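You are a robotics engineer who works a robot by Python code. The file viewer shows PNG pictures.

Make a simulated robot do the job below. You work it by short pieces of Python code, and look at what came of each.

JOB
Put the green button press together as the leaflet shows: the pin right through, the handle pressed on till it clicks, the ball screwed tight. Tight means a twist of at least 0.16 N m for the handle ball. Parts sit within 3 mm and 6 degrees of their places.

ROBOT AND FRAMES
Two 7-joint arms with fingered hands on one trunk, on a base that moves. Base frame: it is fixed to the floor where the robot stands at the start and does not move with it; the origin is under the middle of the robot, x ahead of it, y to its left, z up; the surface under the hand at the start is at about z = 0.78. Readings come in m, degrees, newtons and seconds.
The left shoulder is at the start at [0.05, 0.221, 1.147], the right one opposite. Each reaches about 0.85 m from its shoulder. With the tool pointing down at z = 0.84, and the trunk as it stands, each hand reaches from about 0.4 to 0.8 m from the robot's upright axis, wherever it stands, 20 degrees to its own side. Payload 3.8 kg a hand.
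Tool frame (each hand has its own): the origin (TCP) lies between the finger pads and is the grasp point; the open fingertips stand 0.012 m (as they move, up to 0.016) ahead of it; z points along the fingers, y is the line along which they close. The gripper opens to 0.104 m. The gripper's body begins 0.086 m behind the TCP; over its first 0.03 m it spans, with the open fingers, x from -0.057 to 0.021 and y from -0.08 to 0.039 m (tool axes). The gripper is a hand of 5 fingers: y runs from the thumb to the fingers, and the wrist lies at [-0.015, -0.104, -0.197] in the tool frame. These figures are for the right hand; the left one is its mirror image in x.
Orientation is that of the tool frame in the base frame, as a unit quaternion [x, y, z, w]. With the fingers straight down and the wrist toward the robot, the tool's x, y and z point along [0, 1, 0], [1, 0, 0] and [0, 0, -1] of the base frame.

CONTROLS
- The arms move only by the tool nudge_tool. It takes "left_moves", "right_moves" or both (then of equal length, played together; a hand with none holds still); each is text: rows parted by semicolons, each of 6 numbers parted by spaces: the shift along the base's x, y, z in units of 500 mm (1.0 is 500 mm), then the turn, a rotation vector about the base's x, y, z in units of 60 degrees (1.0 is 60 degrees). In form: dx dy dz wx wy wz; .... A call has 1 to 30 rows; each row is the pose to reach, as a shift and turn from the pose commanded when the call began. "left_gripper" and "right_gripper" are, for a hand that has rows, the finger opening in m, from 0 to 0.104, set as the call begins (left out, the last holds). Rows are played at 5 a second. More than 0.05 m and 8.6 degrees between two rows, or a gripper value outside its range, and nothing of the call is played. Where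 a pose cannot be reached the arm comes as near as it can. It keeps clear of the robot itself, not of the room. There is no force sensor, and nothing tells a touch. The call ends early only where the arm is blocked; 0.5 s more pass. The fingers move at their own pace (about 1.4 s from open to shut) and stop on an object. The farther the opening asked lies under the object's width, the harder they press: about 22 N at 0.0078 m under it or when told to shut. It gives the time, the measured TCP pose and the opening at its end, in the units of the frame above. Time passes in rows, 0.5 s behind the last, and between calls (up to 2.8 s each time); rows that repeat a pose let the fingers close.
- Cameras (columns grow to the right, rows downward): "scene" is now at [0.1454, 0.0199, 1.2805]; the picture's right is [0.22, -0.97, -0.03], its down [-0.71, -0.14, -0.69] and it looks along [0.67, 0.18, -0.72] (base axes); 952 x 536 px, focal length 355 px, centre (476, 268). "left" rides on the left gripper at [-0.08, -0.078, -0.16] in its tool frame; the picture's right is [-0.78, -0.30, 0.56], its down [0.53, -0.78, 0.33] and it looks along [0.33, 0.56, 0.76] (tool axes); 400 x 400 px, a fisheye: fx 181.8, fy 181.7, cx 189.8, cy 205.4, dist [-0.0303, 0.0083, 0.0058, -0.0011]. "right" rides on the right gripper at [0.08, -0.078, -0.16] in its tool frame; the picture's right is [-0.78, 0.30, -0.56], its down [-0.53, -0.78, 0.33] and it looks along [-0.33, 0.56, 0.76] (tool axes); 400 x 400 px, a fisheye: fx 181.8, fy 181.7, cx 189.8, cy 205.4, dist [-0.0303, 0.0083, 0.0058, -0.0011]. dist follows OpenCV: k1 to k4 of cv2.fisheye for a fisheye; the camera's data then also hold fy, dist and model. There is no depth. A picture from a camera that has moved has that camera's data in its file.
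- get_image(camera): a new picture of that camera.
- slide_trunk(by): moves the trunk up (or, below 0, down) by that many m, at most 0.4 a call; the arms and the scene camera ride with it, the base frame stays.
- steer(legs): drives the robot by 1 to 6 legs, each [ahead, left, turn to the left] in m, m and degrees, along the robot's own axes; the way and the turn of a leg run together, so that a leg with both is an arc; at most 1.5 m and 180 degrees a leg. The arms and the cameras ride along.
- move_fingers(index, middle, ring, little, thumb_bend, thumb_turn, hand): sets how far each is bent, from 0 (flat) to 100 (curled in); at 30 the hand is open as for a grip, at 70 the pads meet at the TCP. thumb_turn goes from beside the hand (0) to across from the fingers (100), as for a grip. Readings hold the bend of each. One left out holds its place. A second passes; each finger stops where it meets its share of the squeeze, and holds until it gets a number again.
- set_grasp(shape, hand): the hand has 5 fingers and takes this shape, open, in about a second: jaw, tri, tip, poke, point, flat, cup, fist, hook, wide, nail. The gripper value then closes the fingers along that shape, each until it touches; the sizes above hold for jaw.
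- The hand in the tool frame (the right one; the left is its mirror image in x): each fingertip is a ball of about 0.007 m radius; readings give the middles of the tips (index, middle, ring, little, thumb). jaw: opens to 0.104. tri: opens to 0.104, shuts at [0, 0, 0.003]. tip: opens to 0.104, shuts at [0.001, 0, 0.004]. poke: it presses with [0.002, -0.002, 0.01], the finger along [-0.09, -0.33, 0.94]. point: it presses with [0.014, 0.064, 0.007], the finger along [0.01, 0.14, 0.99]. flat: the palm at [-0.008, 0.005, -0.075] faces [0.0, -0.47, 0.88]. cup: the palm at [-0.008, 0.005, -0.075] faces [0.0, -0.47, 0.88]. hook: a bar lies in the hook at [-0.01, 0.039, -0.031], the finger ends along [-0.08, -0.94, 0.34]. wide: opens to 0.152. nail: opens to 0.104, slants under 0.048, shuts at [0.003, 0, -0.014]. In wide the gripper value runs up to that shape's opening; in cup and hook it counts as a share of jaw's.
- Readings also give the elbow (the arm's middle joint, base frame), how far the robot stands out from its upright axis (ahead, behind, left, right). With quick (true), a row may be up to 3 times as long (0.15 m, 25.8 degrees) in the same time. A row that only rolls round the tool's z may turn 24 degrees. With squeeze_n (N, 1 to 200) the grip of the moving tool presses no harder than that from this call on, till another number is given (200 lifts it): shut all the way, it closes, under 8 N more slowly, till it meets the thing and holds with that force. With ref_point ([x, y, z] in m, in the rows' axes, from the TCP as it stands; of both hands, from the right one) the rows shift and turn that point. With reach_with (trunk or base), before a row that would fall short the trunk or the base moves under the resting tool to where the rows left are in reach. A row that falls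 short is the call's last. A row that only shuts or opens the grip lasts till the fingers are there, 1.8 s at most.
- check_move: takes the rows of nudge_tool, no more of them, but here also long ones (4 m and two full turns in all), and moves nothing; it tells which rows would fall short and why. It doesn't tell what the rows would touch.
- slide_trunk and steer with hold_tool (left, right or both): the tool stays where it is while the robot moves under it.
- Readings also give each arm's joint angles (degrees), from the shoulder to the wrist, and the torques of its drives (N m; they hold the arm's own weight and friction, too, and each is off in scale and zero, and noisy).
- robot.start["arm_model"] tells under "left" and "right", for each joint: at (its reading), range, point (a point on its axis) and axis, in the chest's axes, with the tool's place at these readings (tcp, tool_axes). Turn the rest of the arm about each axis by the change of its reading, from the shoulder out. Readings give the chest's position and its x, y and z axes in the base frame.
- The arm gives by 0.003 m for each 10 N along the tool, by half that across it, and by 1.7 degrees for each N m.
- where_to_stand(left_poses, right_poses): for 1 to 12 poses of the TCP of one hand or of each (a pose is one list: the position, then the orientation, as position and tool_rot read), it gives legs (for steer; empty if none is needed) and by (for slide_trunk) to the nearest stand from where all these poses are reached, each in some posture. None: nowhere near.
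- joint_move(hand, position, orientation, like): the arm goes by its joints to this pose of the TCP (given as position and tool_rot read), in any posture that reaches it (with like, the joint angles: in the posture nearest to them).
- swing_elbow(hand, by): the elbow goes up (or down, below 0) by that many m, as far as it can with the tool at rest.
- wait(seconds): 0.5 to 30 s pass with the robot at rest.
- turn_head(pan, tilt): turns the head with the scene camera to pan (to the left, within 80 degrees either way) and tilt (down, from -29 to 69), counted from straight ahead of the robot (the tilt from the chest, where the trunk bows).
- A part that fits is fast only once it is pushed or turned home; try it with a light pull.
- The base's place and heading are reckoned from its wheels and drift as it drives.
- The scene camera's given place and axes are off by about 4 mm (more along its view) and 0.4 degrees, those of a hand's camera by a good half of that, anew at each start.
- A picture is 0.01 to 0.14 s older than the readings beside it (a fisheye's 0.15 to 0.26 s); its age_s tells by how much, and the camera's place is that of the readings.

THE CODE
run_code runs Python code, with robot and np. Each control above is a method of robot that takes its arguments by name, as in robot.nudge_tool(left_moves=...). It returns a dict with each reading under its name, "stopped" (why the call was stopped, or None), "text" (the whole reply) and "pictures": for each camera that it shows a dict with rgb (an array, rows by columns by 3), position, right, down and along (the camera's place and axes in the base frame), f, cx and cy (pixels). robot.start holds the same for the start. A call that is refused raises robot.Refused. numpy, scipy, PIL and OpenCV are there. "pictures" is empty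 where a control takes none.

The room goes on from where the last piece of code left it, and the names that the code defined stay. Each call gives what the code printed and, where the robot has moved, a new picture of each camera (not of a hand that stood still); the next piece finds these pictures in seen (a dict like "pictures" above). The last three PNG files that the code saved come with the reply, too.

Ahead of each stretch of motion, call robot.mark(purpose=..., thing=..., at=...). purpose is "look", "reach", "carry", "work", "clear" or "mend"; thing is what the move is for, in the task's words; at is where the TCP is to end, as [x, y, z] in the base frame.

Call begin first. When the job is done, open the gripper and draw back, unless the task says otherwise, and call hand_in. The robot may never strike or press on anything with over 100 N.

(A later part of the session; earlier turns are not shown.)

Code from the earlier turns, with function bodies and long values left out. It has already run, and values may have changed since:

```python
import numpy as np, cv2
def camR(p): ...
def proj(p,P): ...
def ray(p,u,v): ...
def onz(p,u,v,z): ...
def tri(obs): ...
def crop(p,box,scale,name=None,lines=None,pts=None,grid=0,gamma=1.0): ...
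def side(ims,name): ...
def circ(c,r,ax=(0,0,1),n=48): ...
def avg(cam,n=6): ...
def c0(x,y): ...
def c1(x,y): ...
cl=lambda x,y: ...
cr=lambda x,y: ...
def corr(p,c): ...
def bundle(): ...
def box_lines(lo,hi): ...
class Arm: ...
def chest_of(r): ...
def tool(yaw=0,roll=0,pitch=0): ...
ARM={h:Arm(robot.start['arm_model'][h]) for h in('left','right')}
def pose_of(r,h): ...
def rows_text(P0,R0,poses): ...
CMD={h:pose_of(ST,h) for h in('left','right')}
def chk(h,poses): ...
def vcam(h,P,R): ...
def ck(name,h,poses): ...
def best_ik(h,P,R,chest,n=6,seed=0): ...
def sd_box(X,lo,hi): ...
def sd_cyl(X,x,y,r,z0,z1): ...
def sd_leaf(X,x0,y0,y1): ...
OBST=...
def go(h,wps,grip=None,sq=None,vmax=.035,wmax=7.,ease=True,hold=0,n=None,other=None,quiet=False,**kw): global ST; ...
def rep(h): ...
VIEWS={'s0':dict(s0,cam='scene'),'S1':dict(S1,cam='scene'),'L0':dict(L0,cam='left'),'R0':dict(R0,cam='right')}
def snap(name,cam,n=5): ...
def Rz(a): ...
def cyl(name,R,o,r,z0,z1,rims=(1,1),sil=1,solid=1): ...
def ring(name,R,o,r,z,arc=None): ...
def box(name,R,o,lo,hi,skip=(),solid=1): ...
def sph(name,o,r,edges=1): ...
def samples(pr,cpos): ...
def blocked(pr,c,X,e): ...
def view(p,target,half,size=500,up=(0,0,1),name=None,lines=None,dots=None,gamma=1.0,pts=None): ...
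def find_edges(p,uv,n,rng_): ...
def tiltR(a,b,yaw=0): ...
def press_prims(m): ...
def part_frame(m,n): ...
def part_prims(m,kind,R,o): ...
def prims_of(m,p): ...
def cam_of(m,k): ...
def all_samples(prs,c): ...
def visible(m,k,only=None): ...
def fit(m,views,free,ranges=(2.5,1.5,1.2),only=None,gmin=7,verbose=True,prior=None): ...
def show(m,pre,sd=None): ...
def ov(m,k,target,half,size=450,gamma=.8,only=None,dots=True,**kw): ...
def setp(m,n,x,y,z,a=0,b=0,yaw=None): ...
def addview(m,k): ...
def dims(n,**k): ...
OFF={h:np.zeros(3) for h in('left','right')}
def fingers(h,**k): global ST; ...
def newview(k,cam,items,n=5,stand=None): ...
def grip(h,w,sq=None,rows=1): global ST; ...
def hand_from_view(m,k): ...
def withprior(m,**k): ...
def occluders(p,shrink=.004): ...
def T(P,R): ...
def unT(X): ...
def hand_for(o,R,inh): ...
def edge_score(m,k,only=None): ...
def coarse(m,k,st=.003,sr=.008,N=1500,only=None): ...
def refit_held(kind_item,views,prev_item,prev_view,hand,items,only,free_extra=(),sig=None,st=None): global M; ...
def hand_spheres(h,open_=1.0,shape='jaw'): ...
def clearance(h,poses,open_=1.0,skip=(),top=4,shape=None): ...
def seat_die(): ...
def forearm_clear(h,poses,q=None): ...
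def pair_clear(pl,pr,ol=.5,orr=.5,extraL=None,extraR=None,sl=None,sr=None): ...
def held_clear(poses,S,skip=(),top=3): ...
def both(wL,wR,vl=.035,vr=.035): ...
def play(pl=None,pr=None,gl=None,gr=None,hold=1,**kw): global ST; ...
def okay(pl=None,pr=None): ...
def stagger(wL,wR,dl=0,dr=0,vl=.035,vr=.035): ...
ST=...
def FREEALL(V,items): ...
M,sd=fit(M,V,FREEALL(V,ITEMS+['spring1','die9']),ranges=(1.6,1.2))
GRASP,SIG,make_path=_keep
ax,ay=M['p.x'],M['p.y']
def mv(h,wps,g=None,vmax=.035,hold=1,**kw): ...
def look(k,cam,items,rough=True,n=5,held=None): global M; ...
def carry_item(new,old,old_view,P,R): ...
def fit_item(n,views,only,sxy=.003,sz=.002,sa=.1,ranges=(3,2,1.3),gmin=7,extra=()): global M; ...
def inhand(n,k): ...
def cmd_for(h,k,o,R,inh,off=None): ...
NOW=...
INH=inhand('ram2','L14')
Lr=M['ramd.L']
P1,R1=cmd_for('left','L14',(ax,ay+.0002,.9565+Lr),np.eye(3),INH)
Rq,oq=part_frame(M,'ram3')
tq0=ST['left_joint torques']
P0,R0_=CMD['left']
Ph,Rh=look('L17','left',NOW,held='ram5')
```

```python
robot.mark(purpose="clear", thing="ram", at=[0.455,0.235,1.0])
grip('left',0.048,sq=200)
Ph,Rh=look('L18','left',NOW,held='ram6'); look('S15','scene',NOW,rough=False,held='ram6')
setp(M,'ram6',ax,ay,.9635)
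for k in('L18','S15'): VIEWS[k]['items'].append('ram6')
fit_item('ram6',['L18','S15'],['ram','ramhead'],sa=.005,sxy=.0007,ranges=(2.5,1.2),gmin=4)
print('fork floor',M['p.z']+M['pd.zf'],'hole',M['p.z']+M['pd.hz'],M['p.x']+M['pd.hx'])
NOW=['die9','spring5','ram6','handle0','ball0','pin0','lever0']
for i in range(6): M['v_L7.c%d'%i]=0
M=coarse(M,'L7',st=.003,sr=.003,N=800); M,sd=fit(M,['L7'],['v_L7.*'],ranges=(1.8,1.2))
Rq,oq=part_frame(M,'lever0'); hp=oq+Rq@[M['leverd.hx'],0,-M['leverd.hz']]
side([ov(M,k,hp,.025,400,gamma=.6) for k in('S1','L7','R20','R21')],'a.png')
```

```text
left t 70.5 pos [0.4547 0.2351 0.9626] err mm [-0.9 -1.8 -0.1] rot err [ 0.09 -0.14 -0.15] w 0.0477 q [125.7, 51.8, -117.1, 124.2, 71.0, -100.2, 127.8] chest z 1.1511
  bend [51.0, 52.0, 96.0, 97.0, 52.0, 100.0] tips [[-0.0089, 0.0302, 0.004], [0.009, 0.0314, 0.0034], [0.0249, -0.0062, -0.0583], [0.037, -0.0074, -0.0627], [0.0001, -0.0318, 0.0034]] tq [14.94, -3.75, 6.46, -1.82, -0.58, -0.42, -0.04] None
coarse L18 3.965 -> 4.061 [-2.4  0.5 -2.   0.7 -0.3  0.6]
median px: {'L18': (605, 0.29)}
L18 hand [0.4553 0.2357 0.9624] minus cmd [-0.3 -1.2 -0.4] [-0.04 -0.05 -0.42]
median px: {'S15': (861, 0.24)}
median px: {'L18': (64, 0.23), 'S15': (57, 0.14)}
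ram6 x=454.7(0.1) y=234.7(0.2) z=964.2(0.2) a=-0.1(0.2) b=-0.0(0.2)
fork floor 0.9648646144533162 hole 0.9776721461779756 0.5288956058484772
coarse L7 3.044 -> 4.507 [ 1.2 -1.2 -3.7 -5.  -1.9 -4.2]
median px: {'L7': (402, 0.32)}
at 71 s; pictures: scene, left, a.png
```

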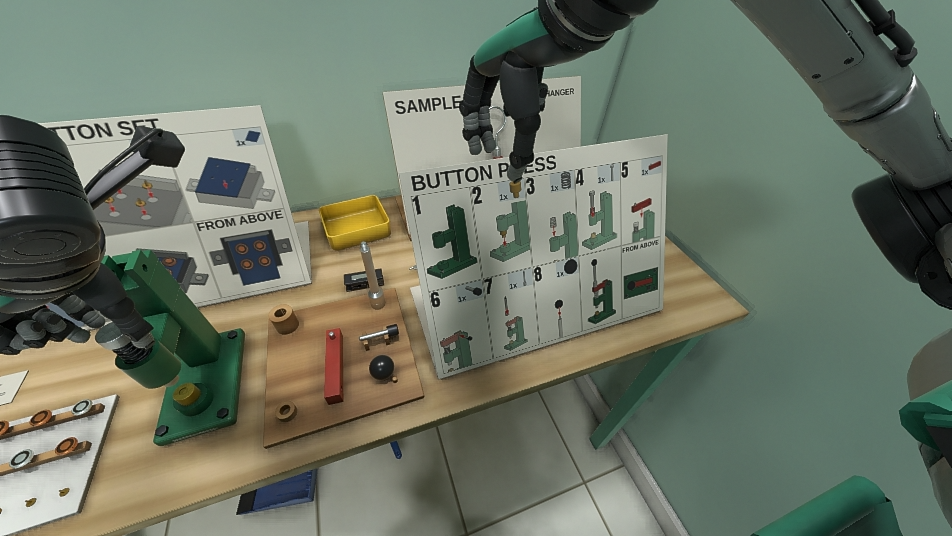

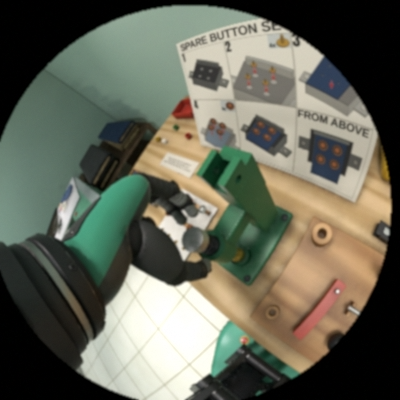

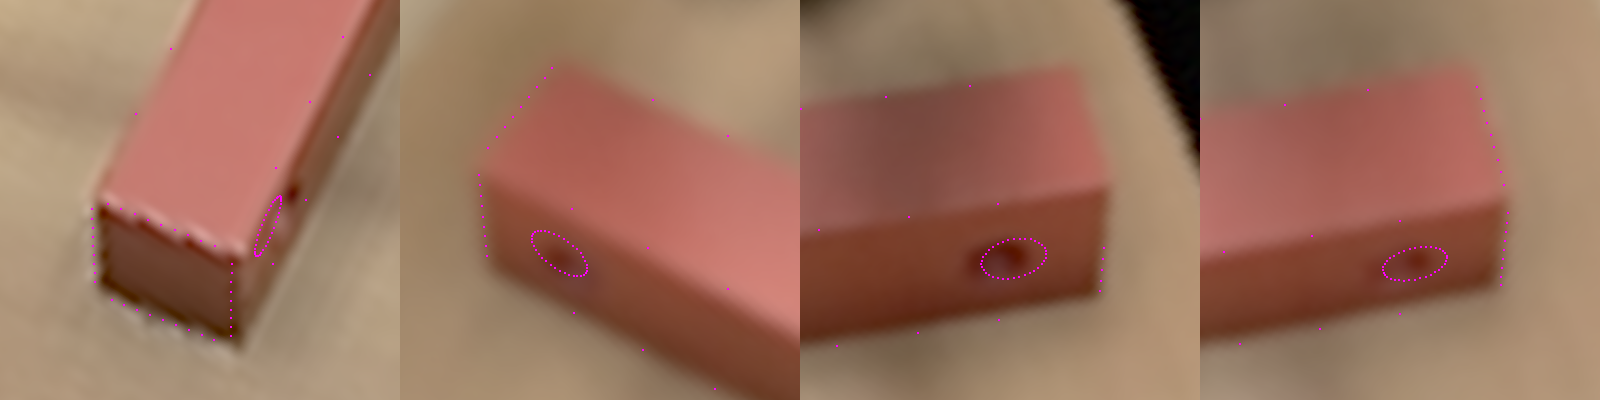

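```python
M['leverd.hx']=.0424; M['leverd.hz']=M['leverd.h']/2
p=VIEWS['S4']; st=p['st']; _,_,J,A=ARM['left'].fk(np.radians(st['left_joint angles']),chest_of(st))
L=[circ(J[5]+A[5]*t,.034,A[5]) for t in(-.04,0,.04)]+[circ(J[5]+A[6]*t*np.sign(A[6]@(J[6]-J[5])),.042,A[6]) for t in(.04,.07)]
L+=[circ(J[5]+(J[4]-J[5])*t,.024,A[4]) for t in(.25,.5,.75)]+[circ(J[4],.035,A[4])]
crop(cam_of(M,'S4'),(0,200,440,536),2.6,'a.png',lines=L); print(J,A)
```

```text
[[0.0505 0.1536 1.1453]
 [0.0505 0.2226 1.1453]
 [0.1036 0.2562 1.0843]
 [0.2465 0.312  0.9459]
 [0.3222 0.2339 0.9537]
 [0.4387 0.0528 1.0117]
 [0.4719 0.0511 0.9679]] [[-0.     -1.     -0.0001]
 [ 0.7545  0.      0.6563]
 [-0.6064 -0.3826  0.697 ]
 [-0.474  -0.5299 -0.7032]
 [-0.5222  0.8122 -0.2601]
 [-0.6605 -0.5781 -0.4791]
 [-0.6046  0.0312  0.7959]]
at 71 s; pictures: a.png
```

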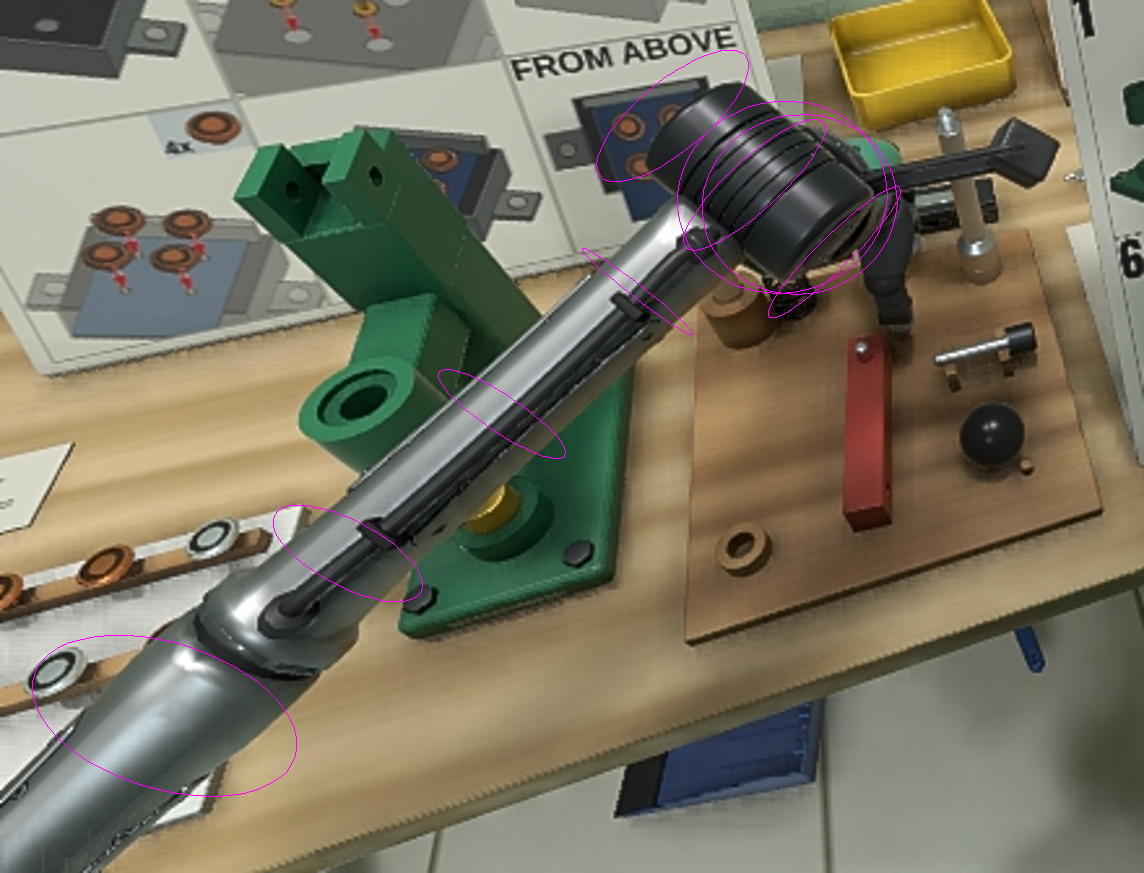

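```python
OBST['spring']=lambda X:sd_cyl(X,ax,ay,.0137,.92,.9645)
def forearm_clear(h,poses,q=None):
    A=ARM[h]; q=np.radians(ST[h+'_joint angles']) if q is None else q; c=chest_of(ST); worst=(9,)
    for i,(P,R) in enumerate(poses):
        q,e=A.ik(np.array(P),R,c,q); J=A.fk(q,c)[2]
        W=np.array([J[3]*(1-t)+J[5]*t for t in np.linspace(0,1,16)]+[J[6]]); r=np.r_[.07,[.035]*6,[.025]*8,.045,.042]
        for k,f in OBST.items():
            d=(f(W)-r).min()
            if d<worst[0]: worst=(round(d,3),k,i,np.degrees(q).round())
    return worst
show(M,['lever0','leverd']); psi=np.degrees(M['lever0.yaw'])-270; Rl_=tool(psi)
Cl=np.array([M['lever0.x'],M['lever0.y'],M['lever0.z']-.009]); Pg=Cl-Rl_@[0,0,.004]
P0,R0_=CMD['left']
w=[(P0+[0,0,.035],R0_,.02),((.46,.15,1.0),tool(10)),((.458,.07,.95),tool(-55)),(Pg+[0,0,.065]+OFF['left'],Rl_)]
pl=make_path(P0,R0_,w); pfull=pl+make_path(*pl[-1],[(Pg,Rl_)])
print(psi,len(pl),clearance('left',pfull,.42),forearm_clear('left',pfull),pair_clear(pl,[CMD['right']]*len(pl)))
ck('whole','left',[x[:2] for x in w]+[(Pg,Rl_),(Pg+[0,0,.12],Rl_),((.47,.12,1.02),tool(0)),((.486,.2345,1.02),tool(90)),((.486,.2345,.985),tool(90))])
if okay(pl=pl) and clearance('left',pl,.42)[0][1]>7:
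    robot.mark(purpose="reach", thing="lever", at=[float(v) for v in Pg])
    play(pl=pl,gl=.04); print(ST['left_elbow'],forearm_clear('left',[(Pg,Rl_)]))
    Ph,Rh=look('L19','left',NOW); look('S16','scene',NOW,rough=False)
    fit_item('lever0',['L19','S16'],['lever','stud'],sxy=.001,sz=.0003,sa=.003,ranges=(2,1.2))
    tips=Ph+np.array(ST['left_fingertips'])@Rh.T
    side([ov(M,'L19',Cl,.075,700,gamma=.8,pts=list(tips))],'a.png')
```

```text
lever0 x=452.8 y=58.3 z=813.7 a=-0.1 b=0.1 yaw=174.1
leverd L=109.5 w=9.4 h=23.9 sx=-38.6 sr=2.0 sh=10.0 hx=42.4 hz=12.0 hr=4.0
-95.90973012177241 27 [('pin', 4, 30), ('spring', 7, 0), ('ball', 7, 30), ('tray', 9, 30)] (np.float64(0.021), 'column', 30, array([  91.,   43., -104.,   97.,  115.,  -47.,  -57.])) (147, 11)
whole : every row is in reach
every row is in reach
at 71 s; pictures: scene
```

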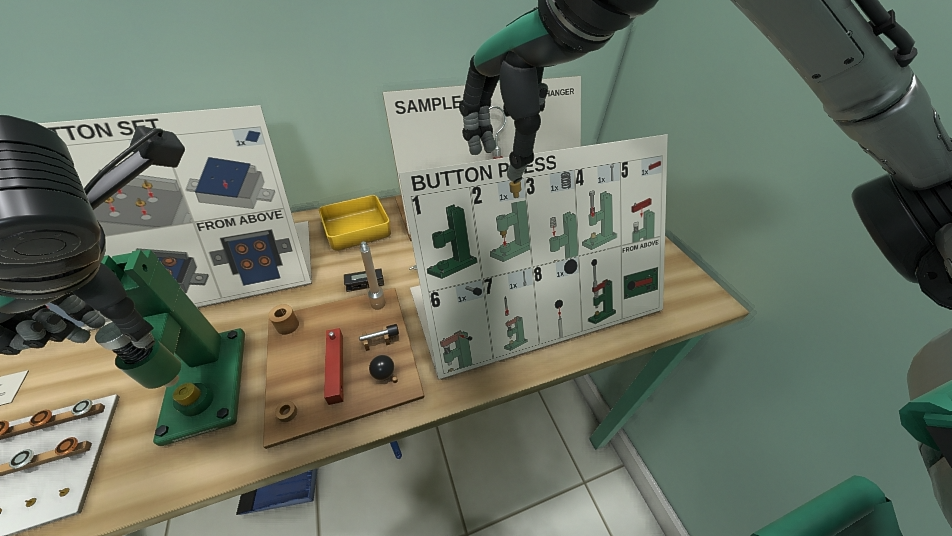

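```python
robot.mark(purpose="reach", thing="lever", at=[float(v) for v in Pg])
play(pl=pl,gl=.04); print(ST['left_elbow'],forearm_clear('left',[(Pg,Rl_)]))
Ph,Rh=look('L19','left',NOW); look('S16','scene',NOW,rough=False)
fit_item('lever0',['L19','S16'],['lever','stud'],sxy=.001,sz=.0003,sa=.003,ranges=(2,1.2))
tips=Ph+np.array(ST['left_fingertips'])@Rh.T
side([ov(M,'L19',Cl,.075,700,gamma=.8,pts=list(tips))],'a.png')
```

```text
left t 76.4 pos [0.4524 0.0577 0.873 ] err mm [-0.1 -1.8 -0.7] rot err [-0.11  0.01  0.06] w 0.04 q [97.9, 45.9, -102.1, 101.7, 116.8, -51.7, -52.8] chest z 1.1526
[0.2761, 0.4116, 1.1426] (np.float64(0.021), 'column', 0, array([  91.,   43., -105.,   97.,  115.,  -46.,  -57.]))
coarse L19 3.171 -> 3.987 [-0.3  1.8 -5.5 -1.2  2.4 -0.1]
median px: {'L19': (287, 0.34)}
L19 hand [0.4528 0.0579 0.8736] minus cmd [ 0.4 -1.6 -0.1] [-0.08  0.04 -0.08]
median px: {'S16': (762, 0.23)}
median px: {'L19': (51, 0.37), 'S16': (117, 0.23)}
lever0 x=452.5(0.2) y=57.8(0.2) z=813.7(0.2) a=-0.2(0.2) b=0.2(0.2) yaw=174.2(0.1)
at 76 s; pictures: scene, left, a.png
```

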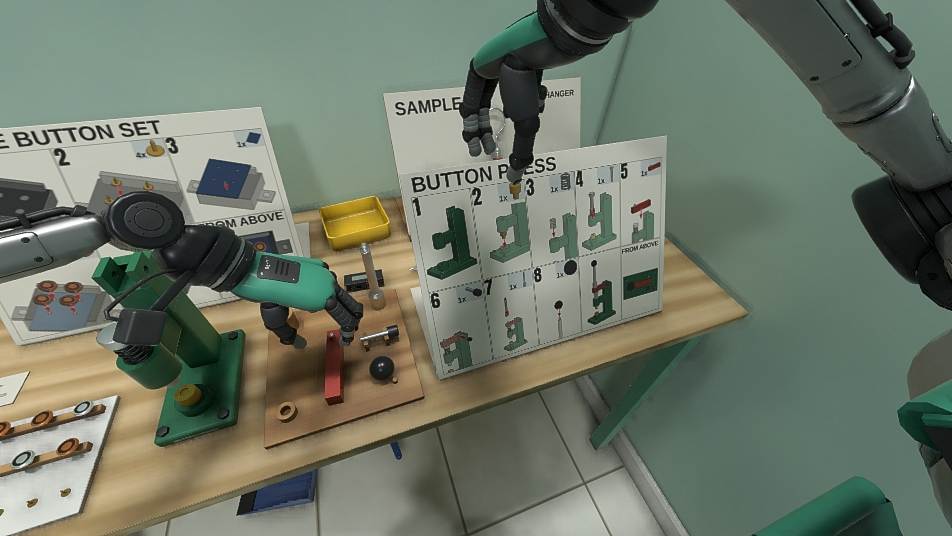

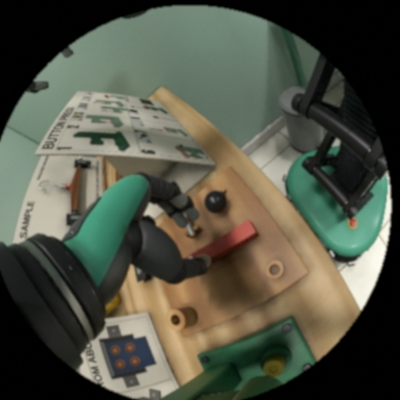

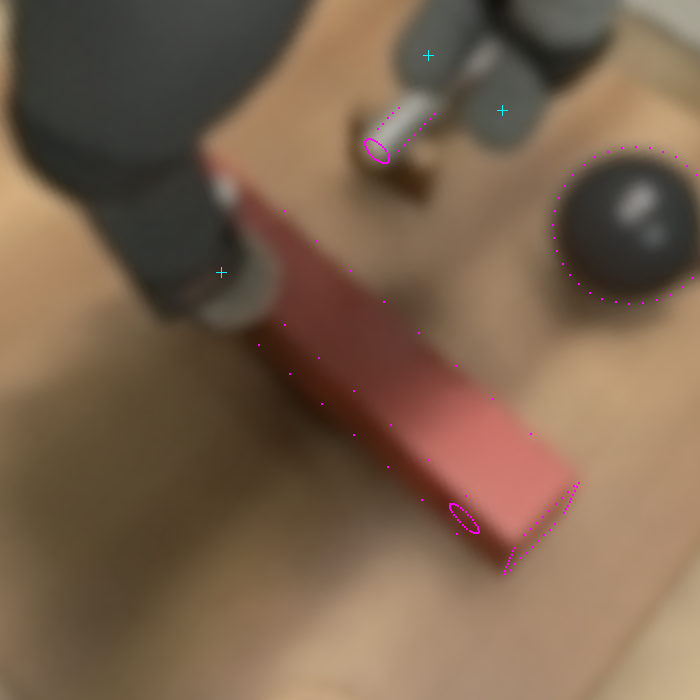

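```python
Cl=np.array([M['lever0.x'],M['lever0.y'],M['lever0.z']-.010]); Pg=Cl-Rl_@[0,0,.004]
mv('left',[(Pg-[.0003,-.0015,0],Rl_)],vmax=.02)
Ph,Rh=look('L20','left',NOW); look('S17','scene',NOW,rough=False)
tips=Ph+np.array(ST['left_fingertips'])@Rh.T; Rq,oq=part_frame(M,'lever0'); print((tips-oq)@Rq*1000)
side([ov(M,'L20',Cl,.075,600,gamma=.7,pts=list(tips)),ov(M,'S17',Cl,.075,600,gamma=.7,pts=list(tips))],'a.png')
```

```text
left t 77.9 pos [0.4521 0.0576 0.8075] err mm [-0.1 -1.7 -0.2] rot err [-0.11  0.12  0.06] w 0.04 q [91.9, 43.2, -105.7, 97.3, 115.5, -45.7, -57.8] chest z 1.1534
coarse L20 2.979 -> 3.797 [-2.6  1.1 -4.5 -2.4  1.2 -2.2]
median px: {'L20': (168, 0.27)}
L20 hand [0.4533 0.0576 0.8109] minus cmd [ 1.  -1.7  3.2] [-0.14  0.03  0.07]
median px: {'S17': (586, 0.2)}
[[  7.8291  27.5022  -6.5673]
 [ -9.3717  27.201   -6.9318]
 [-26.1473  -6.4748  52.6171]
 [-36.3328  -8.3724  59.6389]
 [ -1.0662 -27.9981  -5.9254]]
at 78 s; pictures: scene, left, a.png
```

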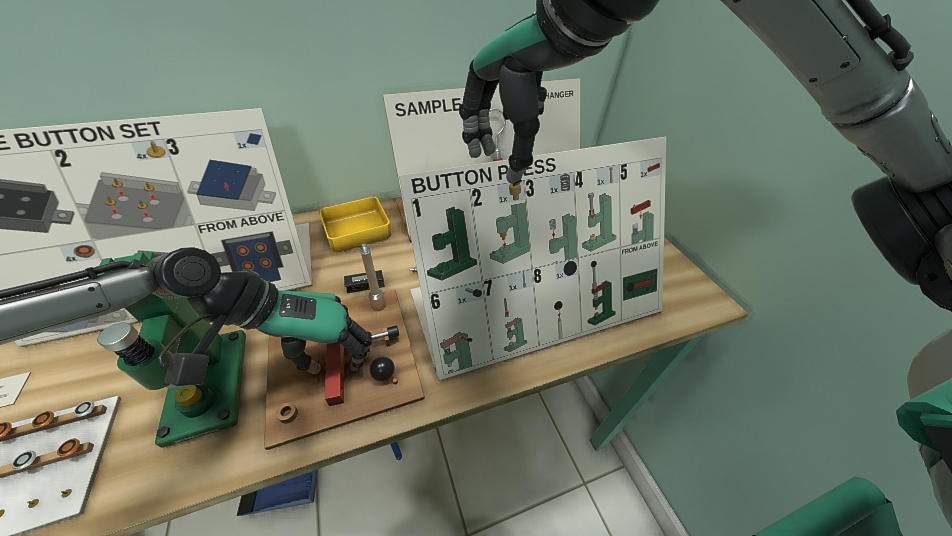

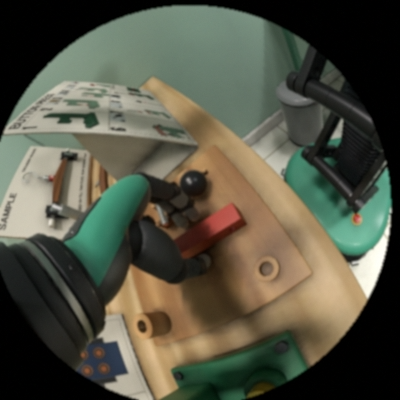

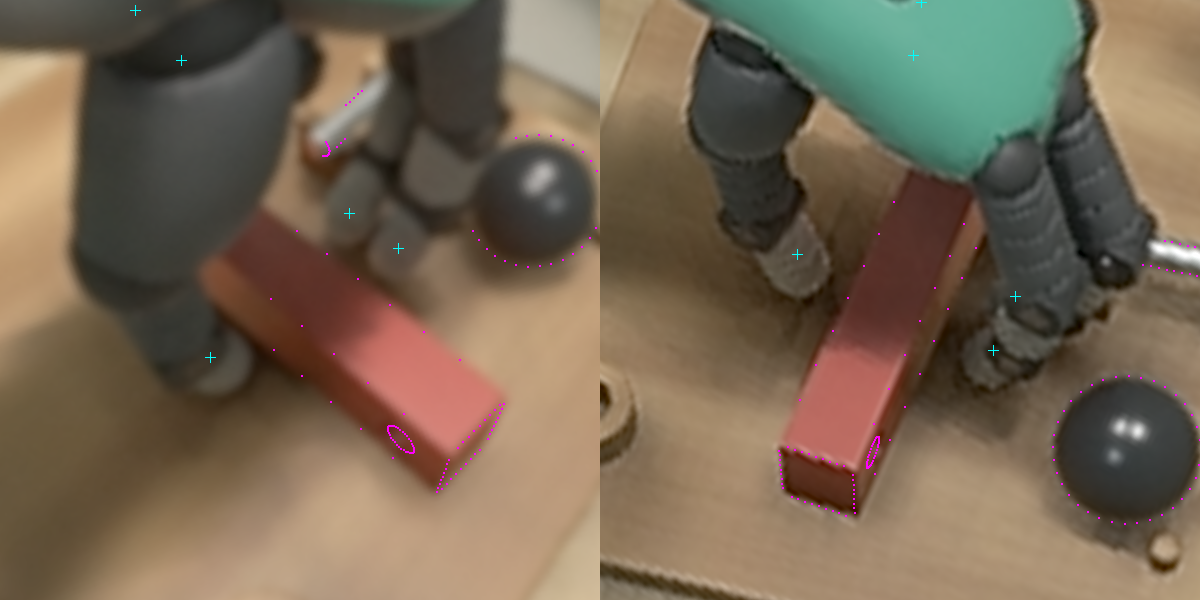

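```python
grip('left',0.0,sq=22)
Ph,Rh=look('L21','left',NOW)
robot.mark(purpose="carry", thing="lever", at=[0.4865,0.2347,0.983])
mv('left',[(CMD['left'][0]+[0,0,.02],Rl_,.01),(CMD['left'][0]+[.002,.003,.11],Rl_,.025)],hold=2); print(ST['left_fingertips'])
NL=[i for i in NOW if i!='lever0']
Ph,Rh=look('L22','left',NL,held='lever1'); look('S18','scene',NL,rough=False,held='lever1'); look('R26','right',NL,held='lever1')
carry_item('lever1','lever0','L21',Ph,Rh); show(M,['lever1'])
for k in('L22','S18','R26'): VIEWS[k]['items'].append('lever1'); VIEWS[k]['shrink']=0
fit_item('lever1',['L22','S18','R26'],['lever','stud'],sxy=.002,sz=.002,sa=.04,ranges=(3,2,1.2))
o_=part_frame(M,'lever1')[1]
side([ov(M,k,o_,.07,560,gamma=.7) for k in('L22','S18','R26')],'a.png')
```

```text
left t 79.4 pos [0.4521 0.0575 0.8072] err mm [-0.1 -1.8 -0.5] rot err [-0.11  0.12  0.18] w 0.0153 q [91.9, 43.2, -105.7, 97.2, 115.5, -45.7, -57.8] chest z 1.1534
  bend [64.0, 64.0, 96.0, 97.0, 64.0, 100.0] tips [[-0.0083, 0.0155, 0.0041], [0.0097, 0.015, 0.0043], [0.0245, -0.007, -0.0565], [0.0362, -0.0083, -0.0634], [-0.0002, -0.0149, 0.0034]] tq [17.71, 0.26, 7.48, -0.25, 0.44, 0.59, -0.07] None
coarse L21 3.406 -> 3.784 [-4.6  0.9 -3.  -0.8  2.1 -1.2]
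median px: {'L21': (159, 0.25)}
L21 hand [0.4527 0.0576 0.8085] minus cmd [ 0.4 -1.6  0.8] [-0.09  0.1   0.05]
left t 81.6 pos [0.4536 0.0607 0.918 ] err mm [-0.6 -1.6  0.3] rot err [-0.11  0.12  0.18] w 0.0134 q [102.7, 47.1, -100.4, 103.0, 119.6, -55.8, -50.7] chest z 1.1502
[[-0.0086, 0.014, 0.0032], [0.0101, 0.0138, 0.005], [0.0249, -0.0048, -0.0661], [0.0367, -0.0051, -0.0714], [-0.0002, -0.0149, 0.0034]]
coarse L22 3.289 -> 3.409 [ 0.   0.5 -1.4 -0.5  0.9  0.5]
median px: {'L22': (265, 0.26)}
L22 hand [0.4548 0.0606 0.9169] minus cmd [ 0.6 -1.6 -0.8] [-0.13  0.15  0.  ]
median px: {'S18': (748, 0.22)}
coarse R26 4.716 -> 4.741 [-0.1  0.4 -1.  -0.1 -0.2  0.5]
median px: {'R26': (471, 0.21)}
R26 hand [ 0.4499 -0.1704  1.1011] minus cmd [-0.1 -0.4  1.1] [ 0.23 -0.13 -0.23]
lever1 x=454.7 y=60.8 z=922.1 a=-0.2 b=0.2 yaw=174.1
median px: {'L22': (41, 0.22), 'S18': (54, 0.23), 'R26': (46, 0.27)}
lever1 x=455.0(0.2) y=60.9(0.3) z=922.5(0.5) a=0.8(0.9) b=1.1(0.6) yaw=175.4(0.4)
at 82 s; pictures: scene, left, a.png
```

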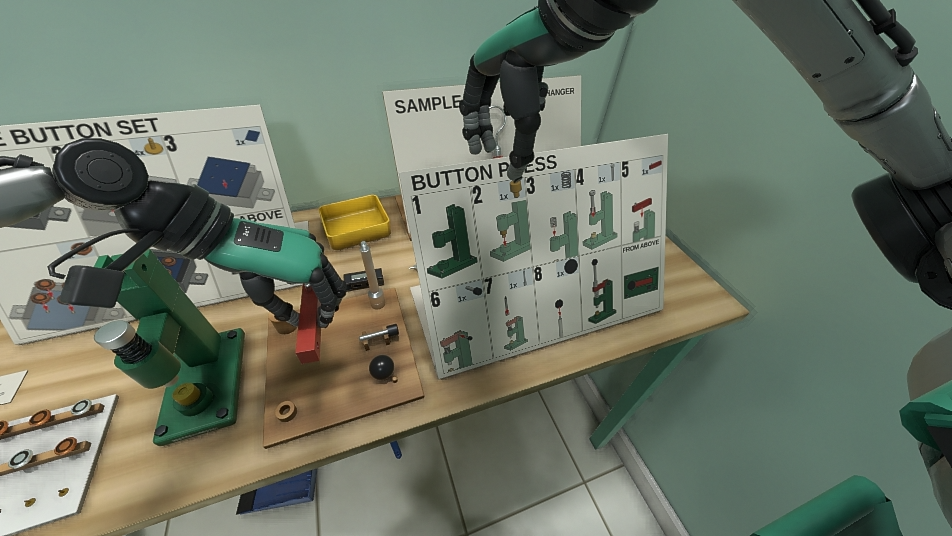

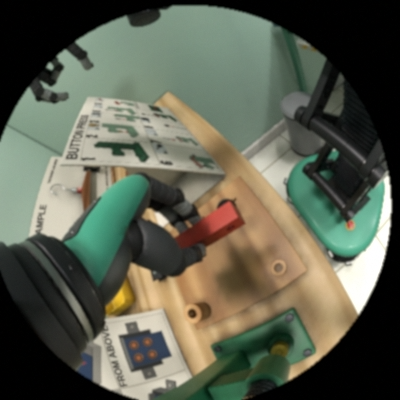

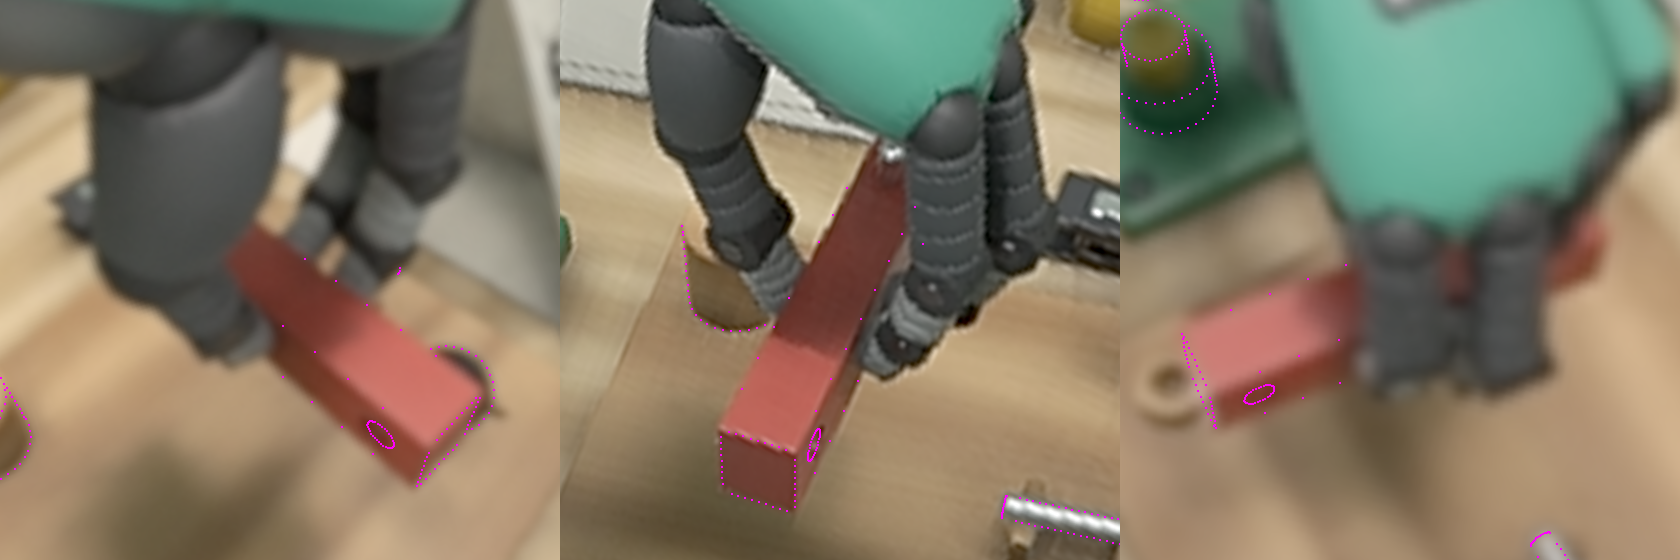

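```python
OBST.pop('lever'); INH=inhand('lever1','L22')
LEV=np.array([[x,0,.006,.0155] for x in np.linspace(-.046,.046,7)])
Rp=Rz(M['p.yaw']); Of=np.array([ax,ay,0])+Rp@[M['pd.hx']-M['leverd.hx'],0,0]
Pt,Rt=cmd_for('left','L22',Of+[0,0,1.021],Rp,INH,off=np.array([.0004,.0013,0])); print(Pt,Rt)
w1=[((.46,.075,.965),tool(-65)),((.468,.12,1.0),tool(-12))]; w2=[((.478,.19,1.03),tool(45)),(Pt+[0,0,.008],Rt),(Pt,Rt,.01)]
p1=make_path(*CMD['left'],w1); p2=make_path(*p1[-1],w2)
print(len(p1),len(p2),clearance('left',p1+p2,.16),held_clear(p1+p2,LEV),forearm_clear('left',(p1+p2)[::2]),pair_clear(p1+p2,[CMD['right']]*60))
ck('whole','left',[x[:2] for x in w1+w2]+[(Pt-[0,0,.032],Rt)])
play(pl=p1,hold=1)
Ph,Rh=look('L23','left',NL,held='lever2'); look('S19','scene',NL,rough=False,held='lever2',n=8)
carry_item('lever2','lever1','L22',Ph,Rh)
for k in('L23','S19'): VIEWS[k]['items'].append('lever2'); VIEWS[k]['shrink']=0
fit_item('lever2',['L23','S19'],['lever'],sxy=.002,sz=.002,sa=.02,ranges=(3,2,1.2))
Rq,o_=part_frame(M,'lever2')
side([ov(M,'S19',o_,.07,800,gamma=.8),ov(M,'S19',o_+Rq@[.042,0,-.012],.022,600,gamma=.6)],'a.png')
```

```text
[0.487  0.2363 1.0154] [[-0.9997  0.0169 -0.0194]
 [ 0.0167  0.9998  0.0116]
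 [ 0.0196  0.0113 -0.9997]]
14 18 [('column', 18, 31), ('spring', 42, 31), ('handle', 67, 0), ('guide', 81, 31)] [('column', 1, 31), ('spring', 30, 31), ('guide', 70, 31)] (np.float64(0.083), 'column', 0, array([ 104.,   48., -101.,  105.,  118.,  -54.,  -46.])) (142, 16)
whole : left hand would fall short: row 4, 5, 6 (row 4: joint 6, 7 at its end (1 is at the shoulder); short by 0.011 m and 63.0 degrees; another posture of the arm reaches the last pose; with reach_with the robot looks for a place from which the rows are in reach)
left t 84.7 pos [0.468  0.1192 0.9997] err mm [ 0.  -0.8 -0.3] rot err [-0.27 -0.22  0.07] w 0.0135 q [127.9, 55.8, -112.2, 127.7, 71.2, -63.6, 65.9] chest z 1.1525
coarse L23 3.424 -> 3.992 [ -5.4  -5.4 -16.2   0.5  -0.8  -0.3]
median px: {'L23': (605, 0.38)}
L23 hand [0.4684 0.1173 0.9996] minus cmd [ 0.4 -2.7 -0.4] [-0.18  0.14 -1.06]
median px: {'S19': (923, 0.19)}
median px: {'L23': (44, 0.44), 'S19': (58, 0.4)}
lever2 x=466.5(0.4) y=118.3(0.2) z=1006.4(0.5) a=-1.6(0.4) b=1.1(0.9) yaw=-101.6(0.3)
at 85 s; pictures: scene, left, a.png
```

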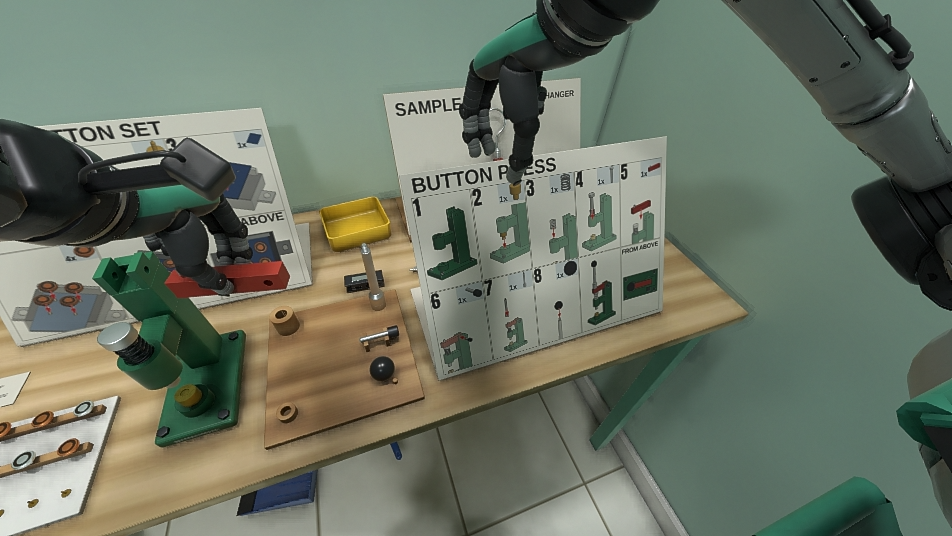

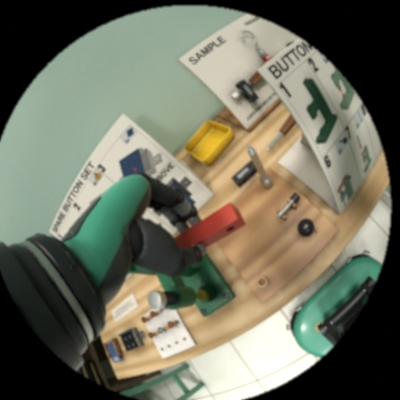

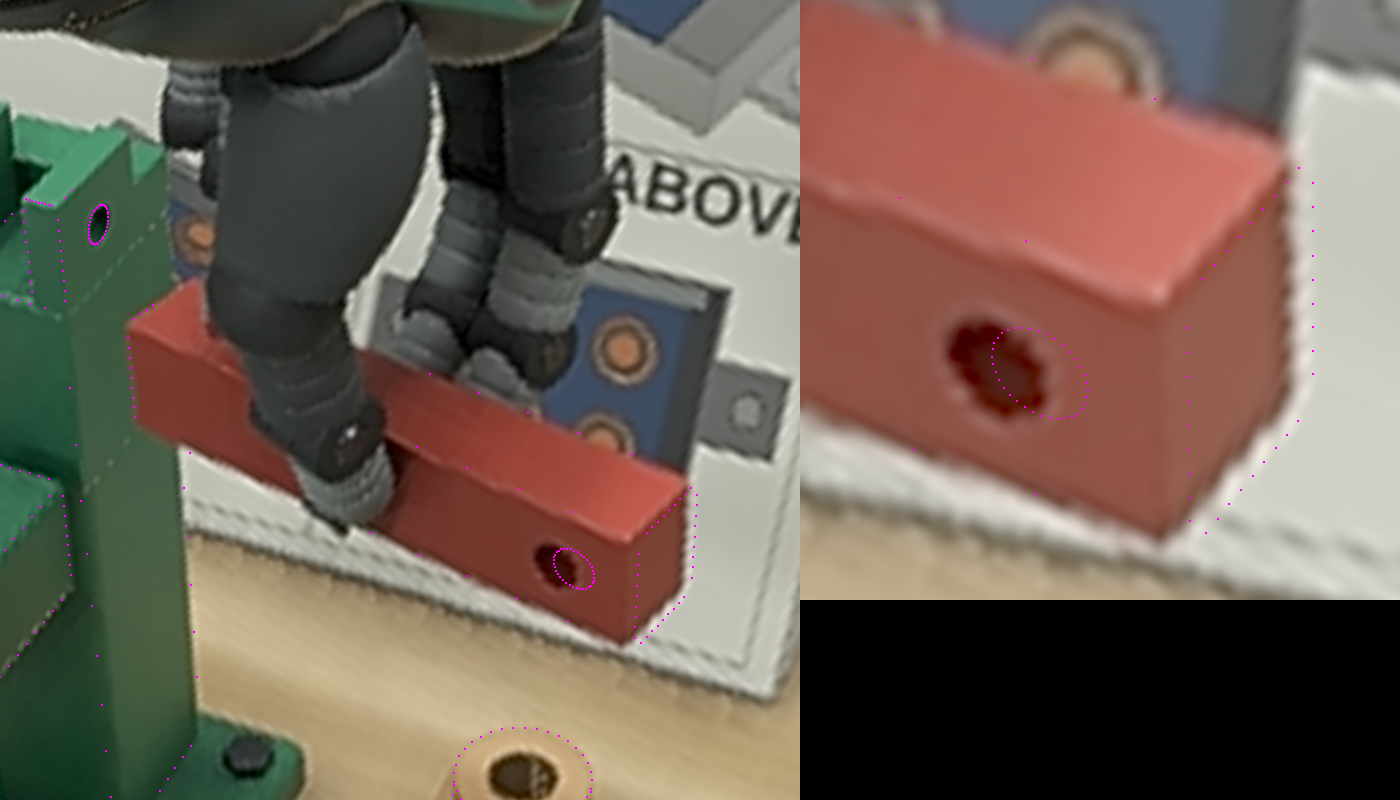

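```python
for k in('leverd.hz','leverd.hr','leverd.hx'): SIG[k]=.002
carry_item('lever2','lever1','L22',CMD['left'][0]+[.0004,-.0013,0],CMD['left'][1]); M['leverd.hx']=.041
fit_item('lever2',['S19'],['lever','levhole'],sxy=.0015,sz=.0015,sa=.02,ranges=(2.5,1.5,1.2),extra=['leverd.hx','leverd.hz','leverd.hr','leverd.h'])
Rq,o_=part_frame(M,'lever2')
side([ov(M,'S19',o_+Rq@[.042,0,-.012],.022,500,gamma=.6),ov(M,'S19',o_+Rq@[-.042,0,-.012],.022,500,gamma=.6)],'a.png')
okay(pl=p2+make_path(*p2[-1],[(Pt-[0,0,.032],Rt)]))
c=chest_of(ST)
for dz in(0,.06,.12):
    for nm,PP in(('hover',Pt),('seat',Pt-[0,0,.032])):
        q,e,m_=best_ik('left',PP,Rt,(c[0]+[0,0,dz],c[1]),4); print(dz,nm,np.degrees(q).round(),round(e,4),m_.min().round(),ARM['left'].fk(q,(c[0]+[0,0,dz],c[1]))[2][3])
print(ST['left_elbow'])
```

```text
median px: {'S19': (99, 0.08)}
lever2 x=468.0(1.0) y=120.0(0.4) z=1004.8(0.8) a=-1.9(0.4) b=0.9(0.9) yaw=-102.4(0.4)
leverd L=109.5 w=9.4 h=23.6(0.5) sx=-38.6 sr=2.0 sh=10.0 hx=40.5(0.3) hz=12.1(0.5) hr=4.4(0.2)
every row is in reach
0 hover [ 137.   34. -127.  102.   97. -104.  142.] 0.0 11.0 [0.2605 0.3672 1.2923]
0 seat [ 132.   35. -126.  103.   94. -103.  144.] 0.0 12.0 [0.2699 0.3703 1.2742]
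0.06 hover [ 128.   36. -125.  103.   91. -102.  146.] 0.0 13.0 [0.2777 0.3725 1.3167]
0.06 seat [ 122.   36. -124.  103.   87. -101.  148.] 0.0 14.0 [0.2858 0.3743 1.2949]
0.12 hover [ 117.   36. -122.  102.   83. -100.  150.] 0.0 15.0 [0.2919 0.3754 1.3341]
0.12 seat [ 111.   37. -120.  101.   79. -100.  151.] 0.0 15.0 [0.2972 0.3759 1.3088]
[0.2155, 0.4452, 1.2311]
at 85 s; pictures: scene, a.png
```

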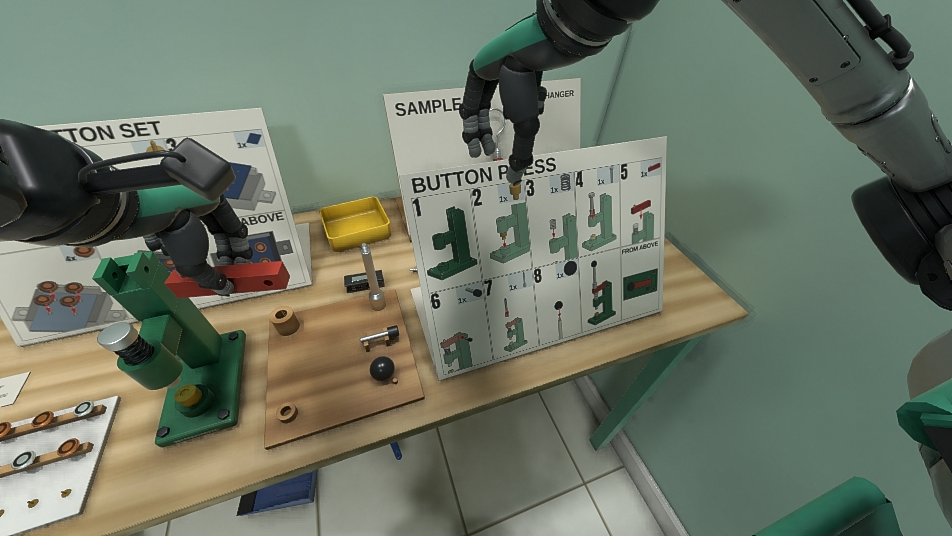

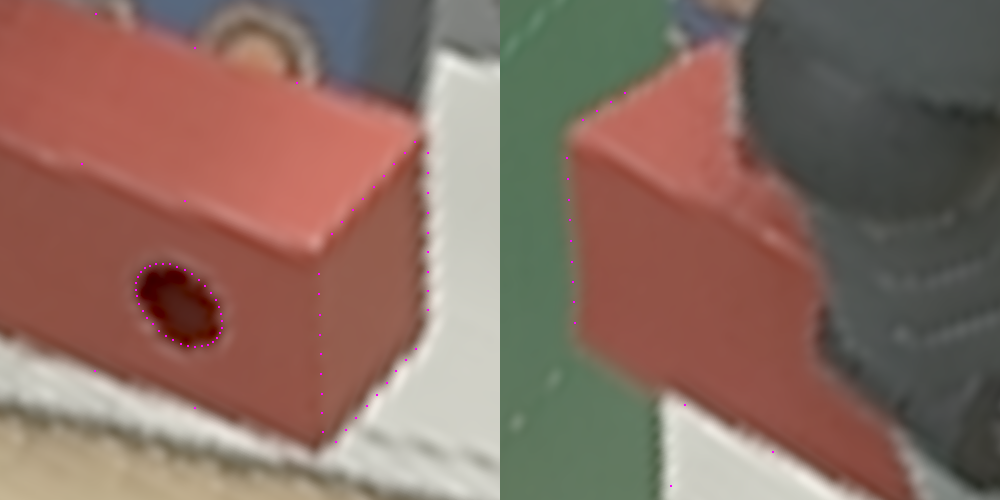

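```python
Of=np.array([ax,ay,0])+Rp@[M['pd.hx']-M['leverd.hx'],0,0]; print(Of)
play(pl=p2,hold=2); print(ST['left_fingertips'],ST['left_elbow'])
Ph,Rh=look('L24','left',NL,held='lever3'); look('S20','scene',NL,rough=False,held='lever3',n=6); look('R27','right',NL,held='lever3')
carry_item('lever3','lever1','L22',Ph,Rh); show(M,['lever3'])
for k in('L24','S20','R27'): VIEWS[k]['items'].append('lever3'); VIEWS[k]['shrink']=0
fit_item('lever3',['L24','S20','R27'],['lever','levhole'],sxy=.002,sz=.002,sa=.03,ranges=(3,2,1.2))
side([ov(M,k,(.495,ay,1.0),.07,750,gamma=.8) for k in('L24','S20')],'a.png')
```

```text
[0.4884 0.2346 0.    ]
left t 89.1 pos [0.4874 0.2345 1.0155] err mm [ 0.4 -1.8  0.1] rot err [ 0.03 -0.09 -0.19] w 0.013 q [131.4, 37.1, -120.0, 101.8, 92.8, -108.6, 142.3] chest z 1.1513
[[-0.0086, 0.014, 0.0032], [0.009, 0.0135, 0.0041], [0.0248, -0.0035, -0.0659], [0.0367, -0.0051, -0.0714], [-0.0011, -0.0145, 0.0031]] [0.2707, 0.3768, 1.2712]
coarse L24 3.829 -> 4.112 [-1.8 -0.3 -2.8 -1.   0.2  1.2]
median px: {'L24': (496, 0.31)}
L24 hand [0.4861 0.2347 1.014 ] minus cmd [-0.9 -1.6 -1.4] [ 0.04  0.03 -0.28]
median px: {'S20': (952, 0.21)}
coarse R27 4.575 -> 4.603 [-0.4  1.  -1.2  0.4 -0.1  0.1]
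median px: {'R27': (763, 0.19)}
R27 hand [ 0.4498 -0.1704  1.1014] minus cmd [-0.2 -0.4  1.4] [ 0.2  -0.14 -0.22]
lever3 x=486.0 y=234.3 z=1019.6 a=-0.1 b=0.2 yaw=0.1
median px: {'L24': (71, 0.27), 'S20': (50, 0.44), 'R27': (6, 0.54)}
lever3 x=486.2(0.2) y=234.3(0.3) z=1019.6(0.4) a=-0.4(0.9) b=-0.2(0.5) yaw=-1.0(0.3)
at 89 s; pictures: scene, left, a.png
```

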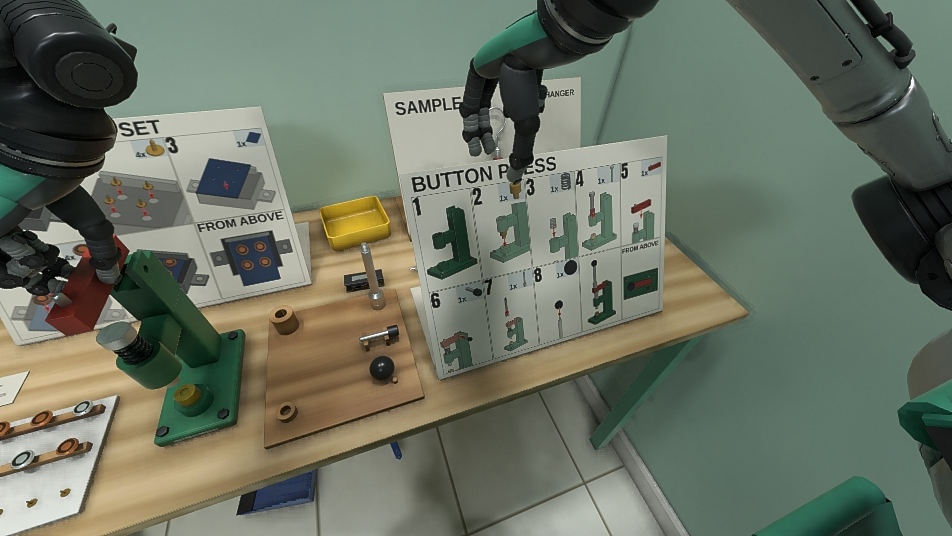

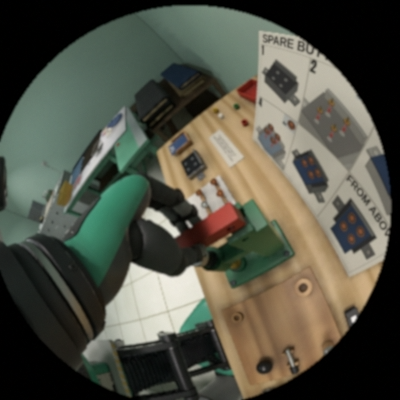

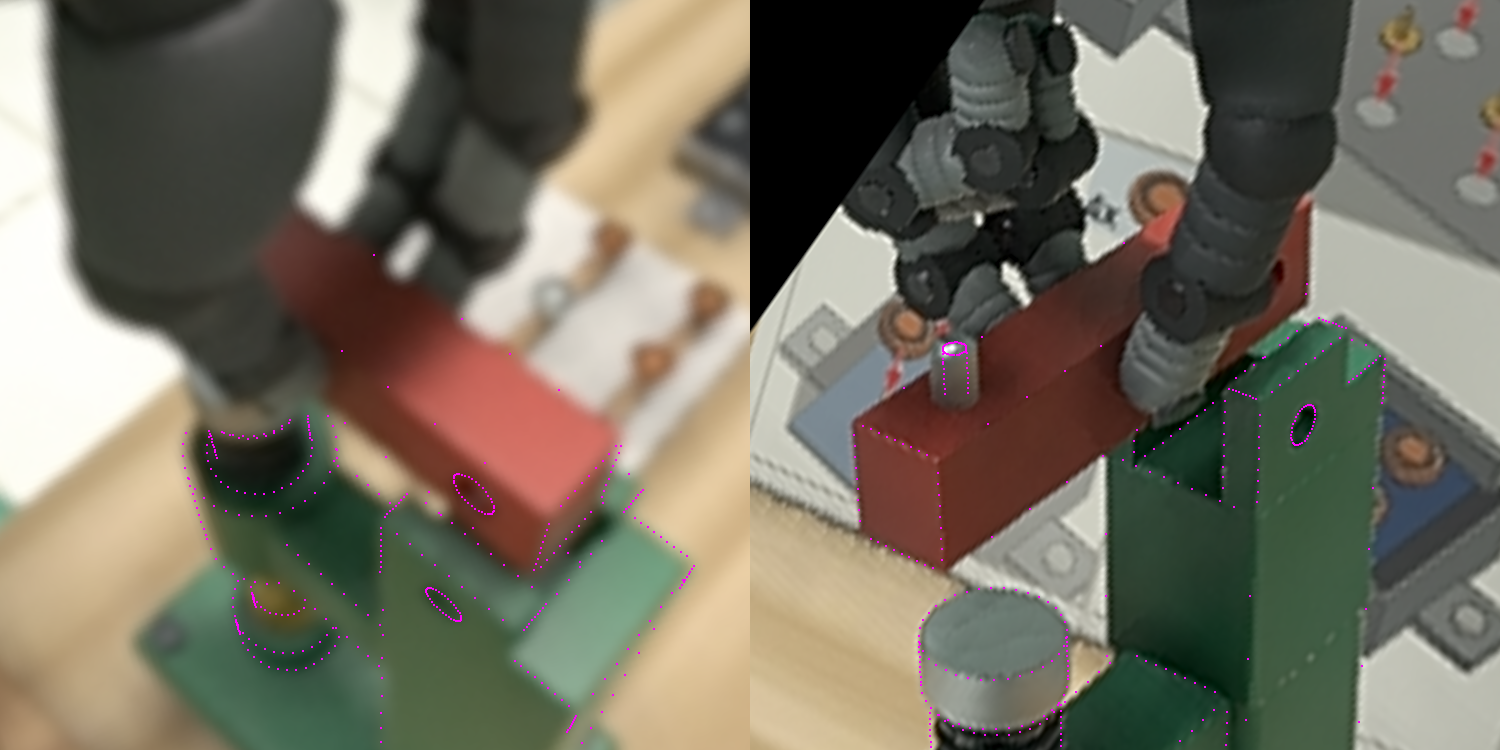

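```python
M['leverd.sr']=.004; M['leverd.sh']=.0115; SIG['leverd.sr']=1e-5
INH=inhand('lever3','L24')
P1,R1=cmd_for('left','L24',Of+[-.002,0,1.0185],Rp,INH)
mv('left',[(P1,R1,.003),(P1-[0,0,.013],R1,.004)],hold=2); print(ST['left_fingertips'])
Ph,Rh=look('L25','left',NL,held='lever4'); look('S21','scene',NL,rough=False,held='lever4',n=6)
carry_item('lever4','lever3','L24',Ph,Rh); show(M,['lever4'])
for k in('L25','S21'): VIEWS[k]['items'].append('lever4'); VIEWS[k]['shrink']=0
fit_item('lever4',['L25','S21'],['lever','stud'],sxy=.001,sz=.001,sa=.015,ranges=(2,1.2),extra=['leverd.sx','leverd.sh'])
side([ov(M,k,(.495,ay,.99),.07,650,gamma=.8) for k in('L25','S21')],'a.png')
```

```text
left t 91.2 pos [0.4876 0.236  1.    ] err mm [ 0.4 -0.5 -1.3] rot err [ 0.14 -0.37 -0.23] w 0.0134 q [129.9, 36.7, -120.6, 101.8, 92.1, -108.0, 144.4] chest z 1.1513
[[-0.0086, 0.014, 0.0032], [0.0083, 0.0139, 0.0048], [0.0248, -0.0035, -0.0659], [0.0367, -0.0051, -0.0714], [-0.0011, -0.0145, 0.0031]]
coarse L25 3.786 -> 4.043 [-2.7  0.1 -1.6 -1.1  0.2  0.7]
median px: {'L25': (435, 0.33)}
L25 hand [0.4861 0.2353 1.0006] minus cmd [-1.2 -1.3 -0.6] [ 0.17 -0.32 -0.37]
median px: {'S21': (893, 0.21)}
lever4 x=486.1 y=234.9 z=1006.2 a=0.1 b=-0.3 yaw=0.3
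median px: {'L25': (34, 0.21), 'S21': (103, 0.19)}
lever4 x=485.9(0.2) y=234.5(0.3) z=1006.4(0.3) a=0.3(0.6) b=0.2(0.5) yaw=0.7(0.4)
leverd L=109.5 w=9.4 h=23.6 sx=-38.9(0.3) sr=4.0 sh=10.6(0.4) hx=40.5 hz=12.1 hr=4.4
at 91 s; pictures: scene, left, a.png
```

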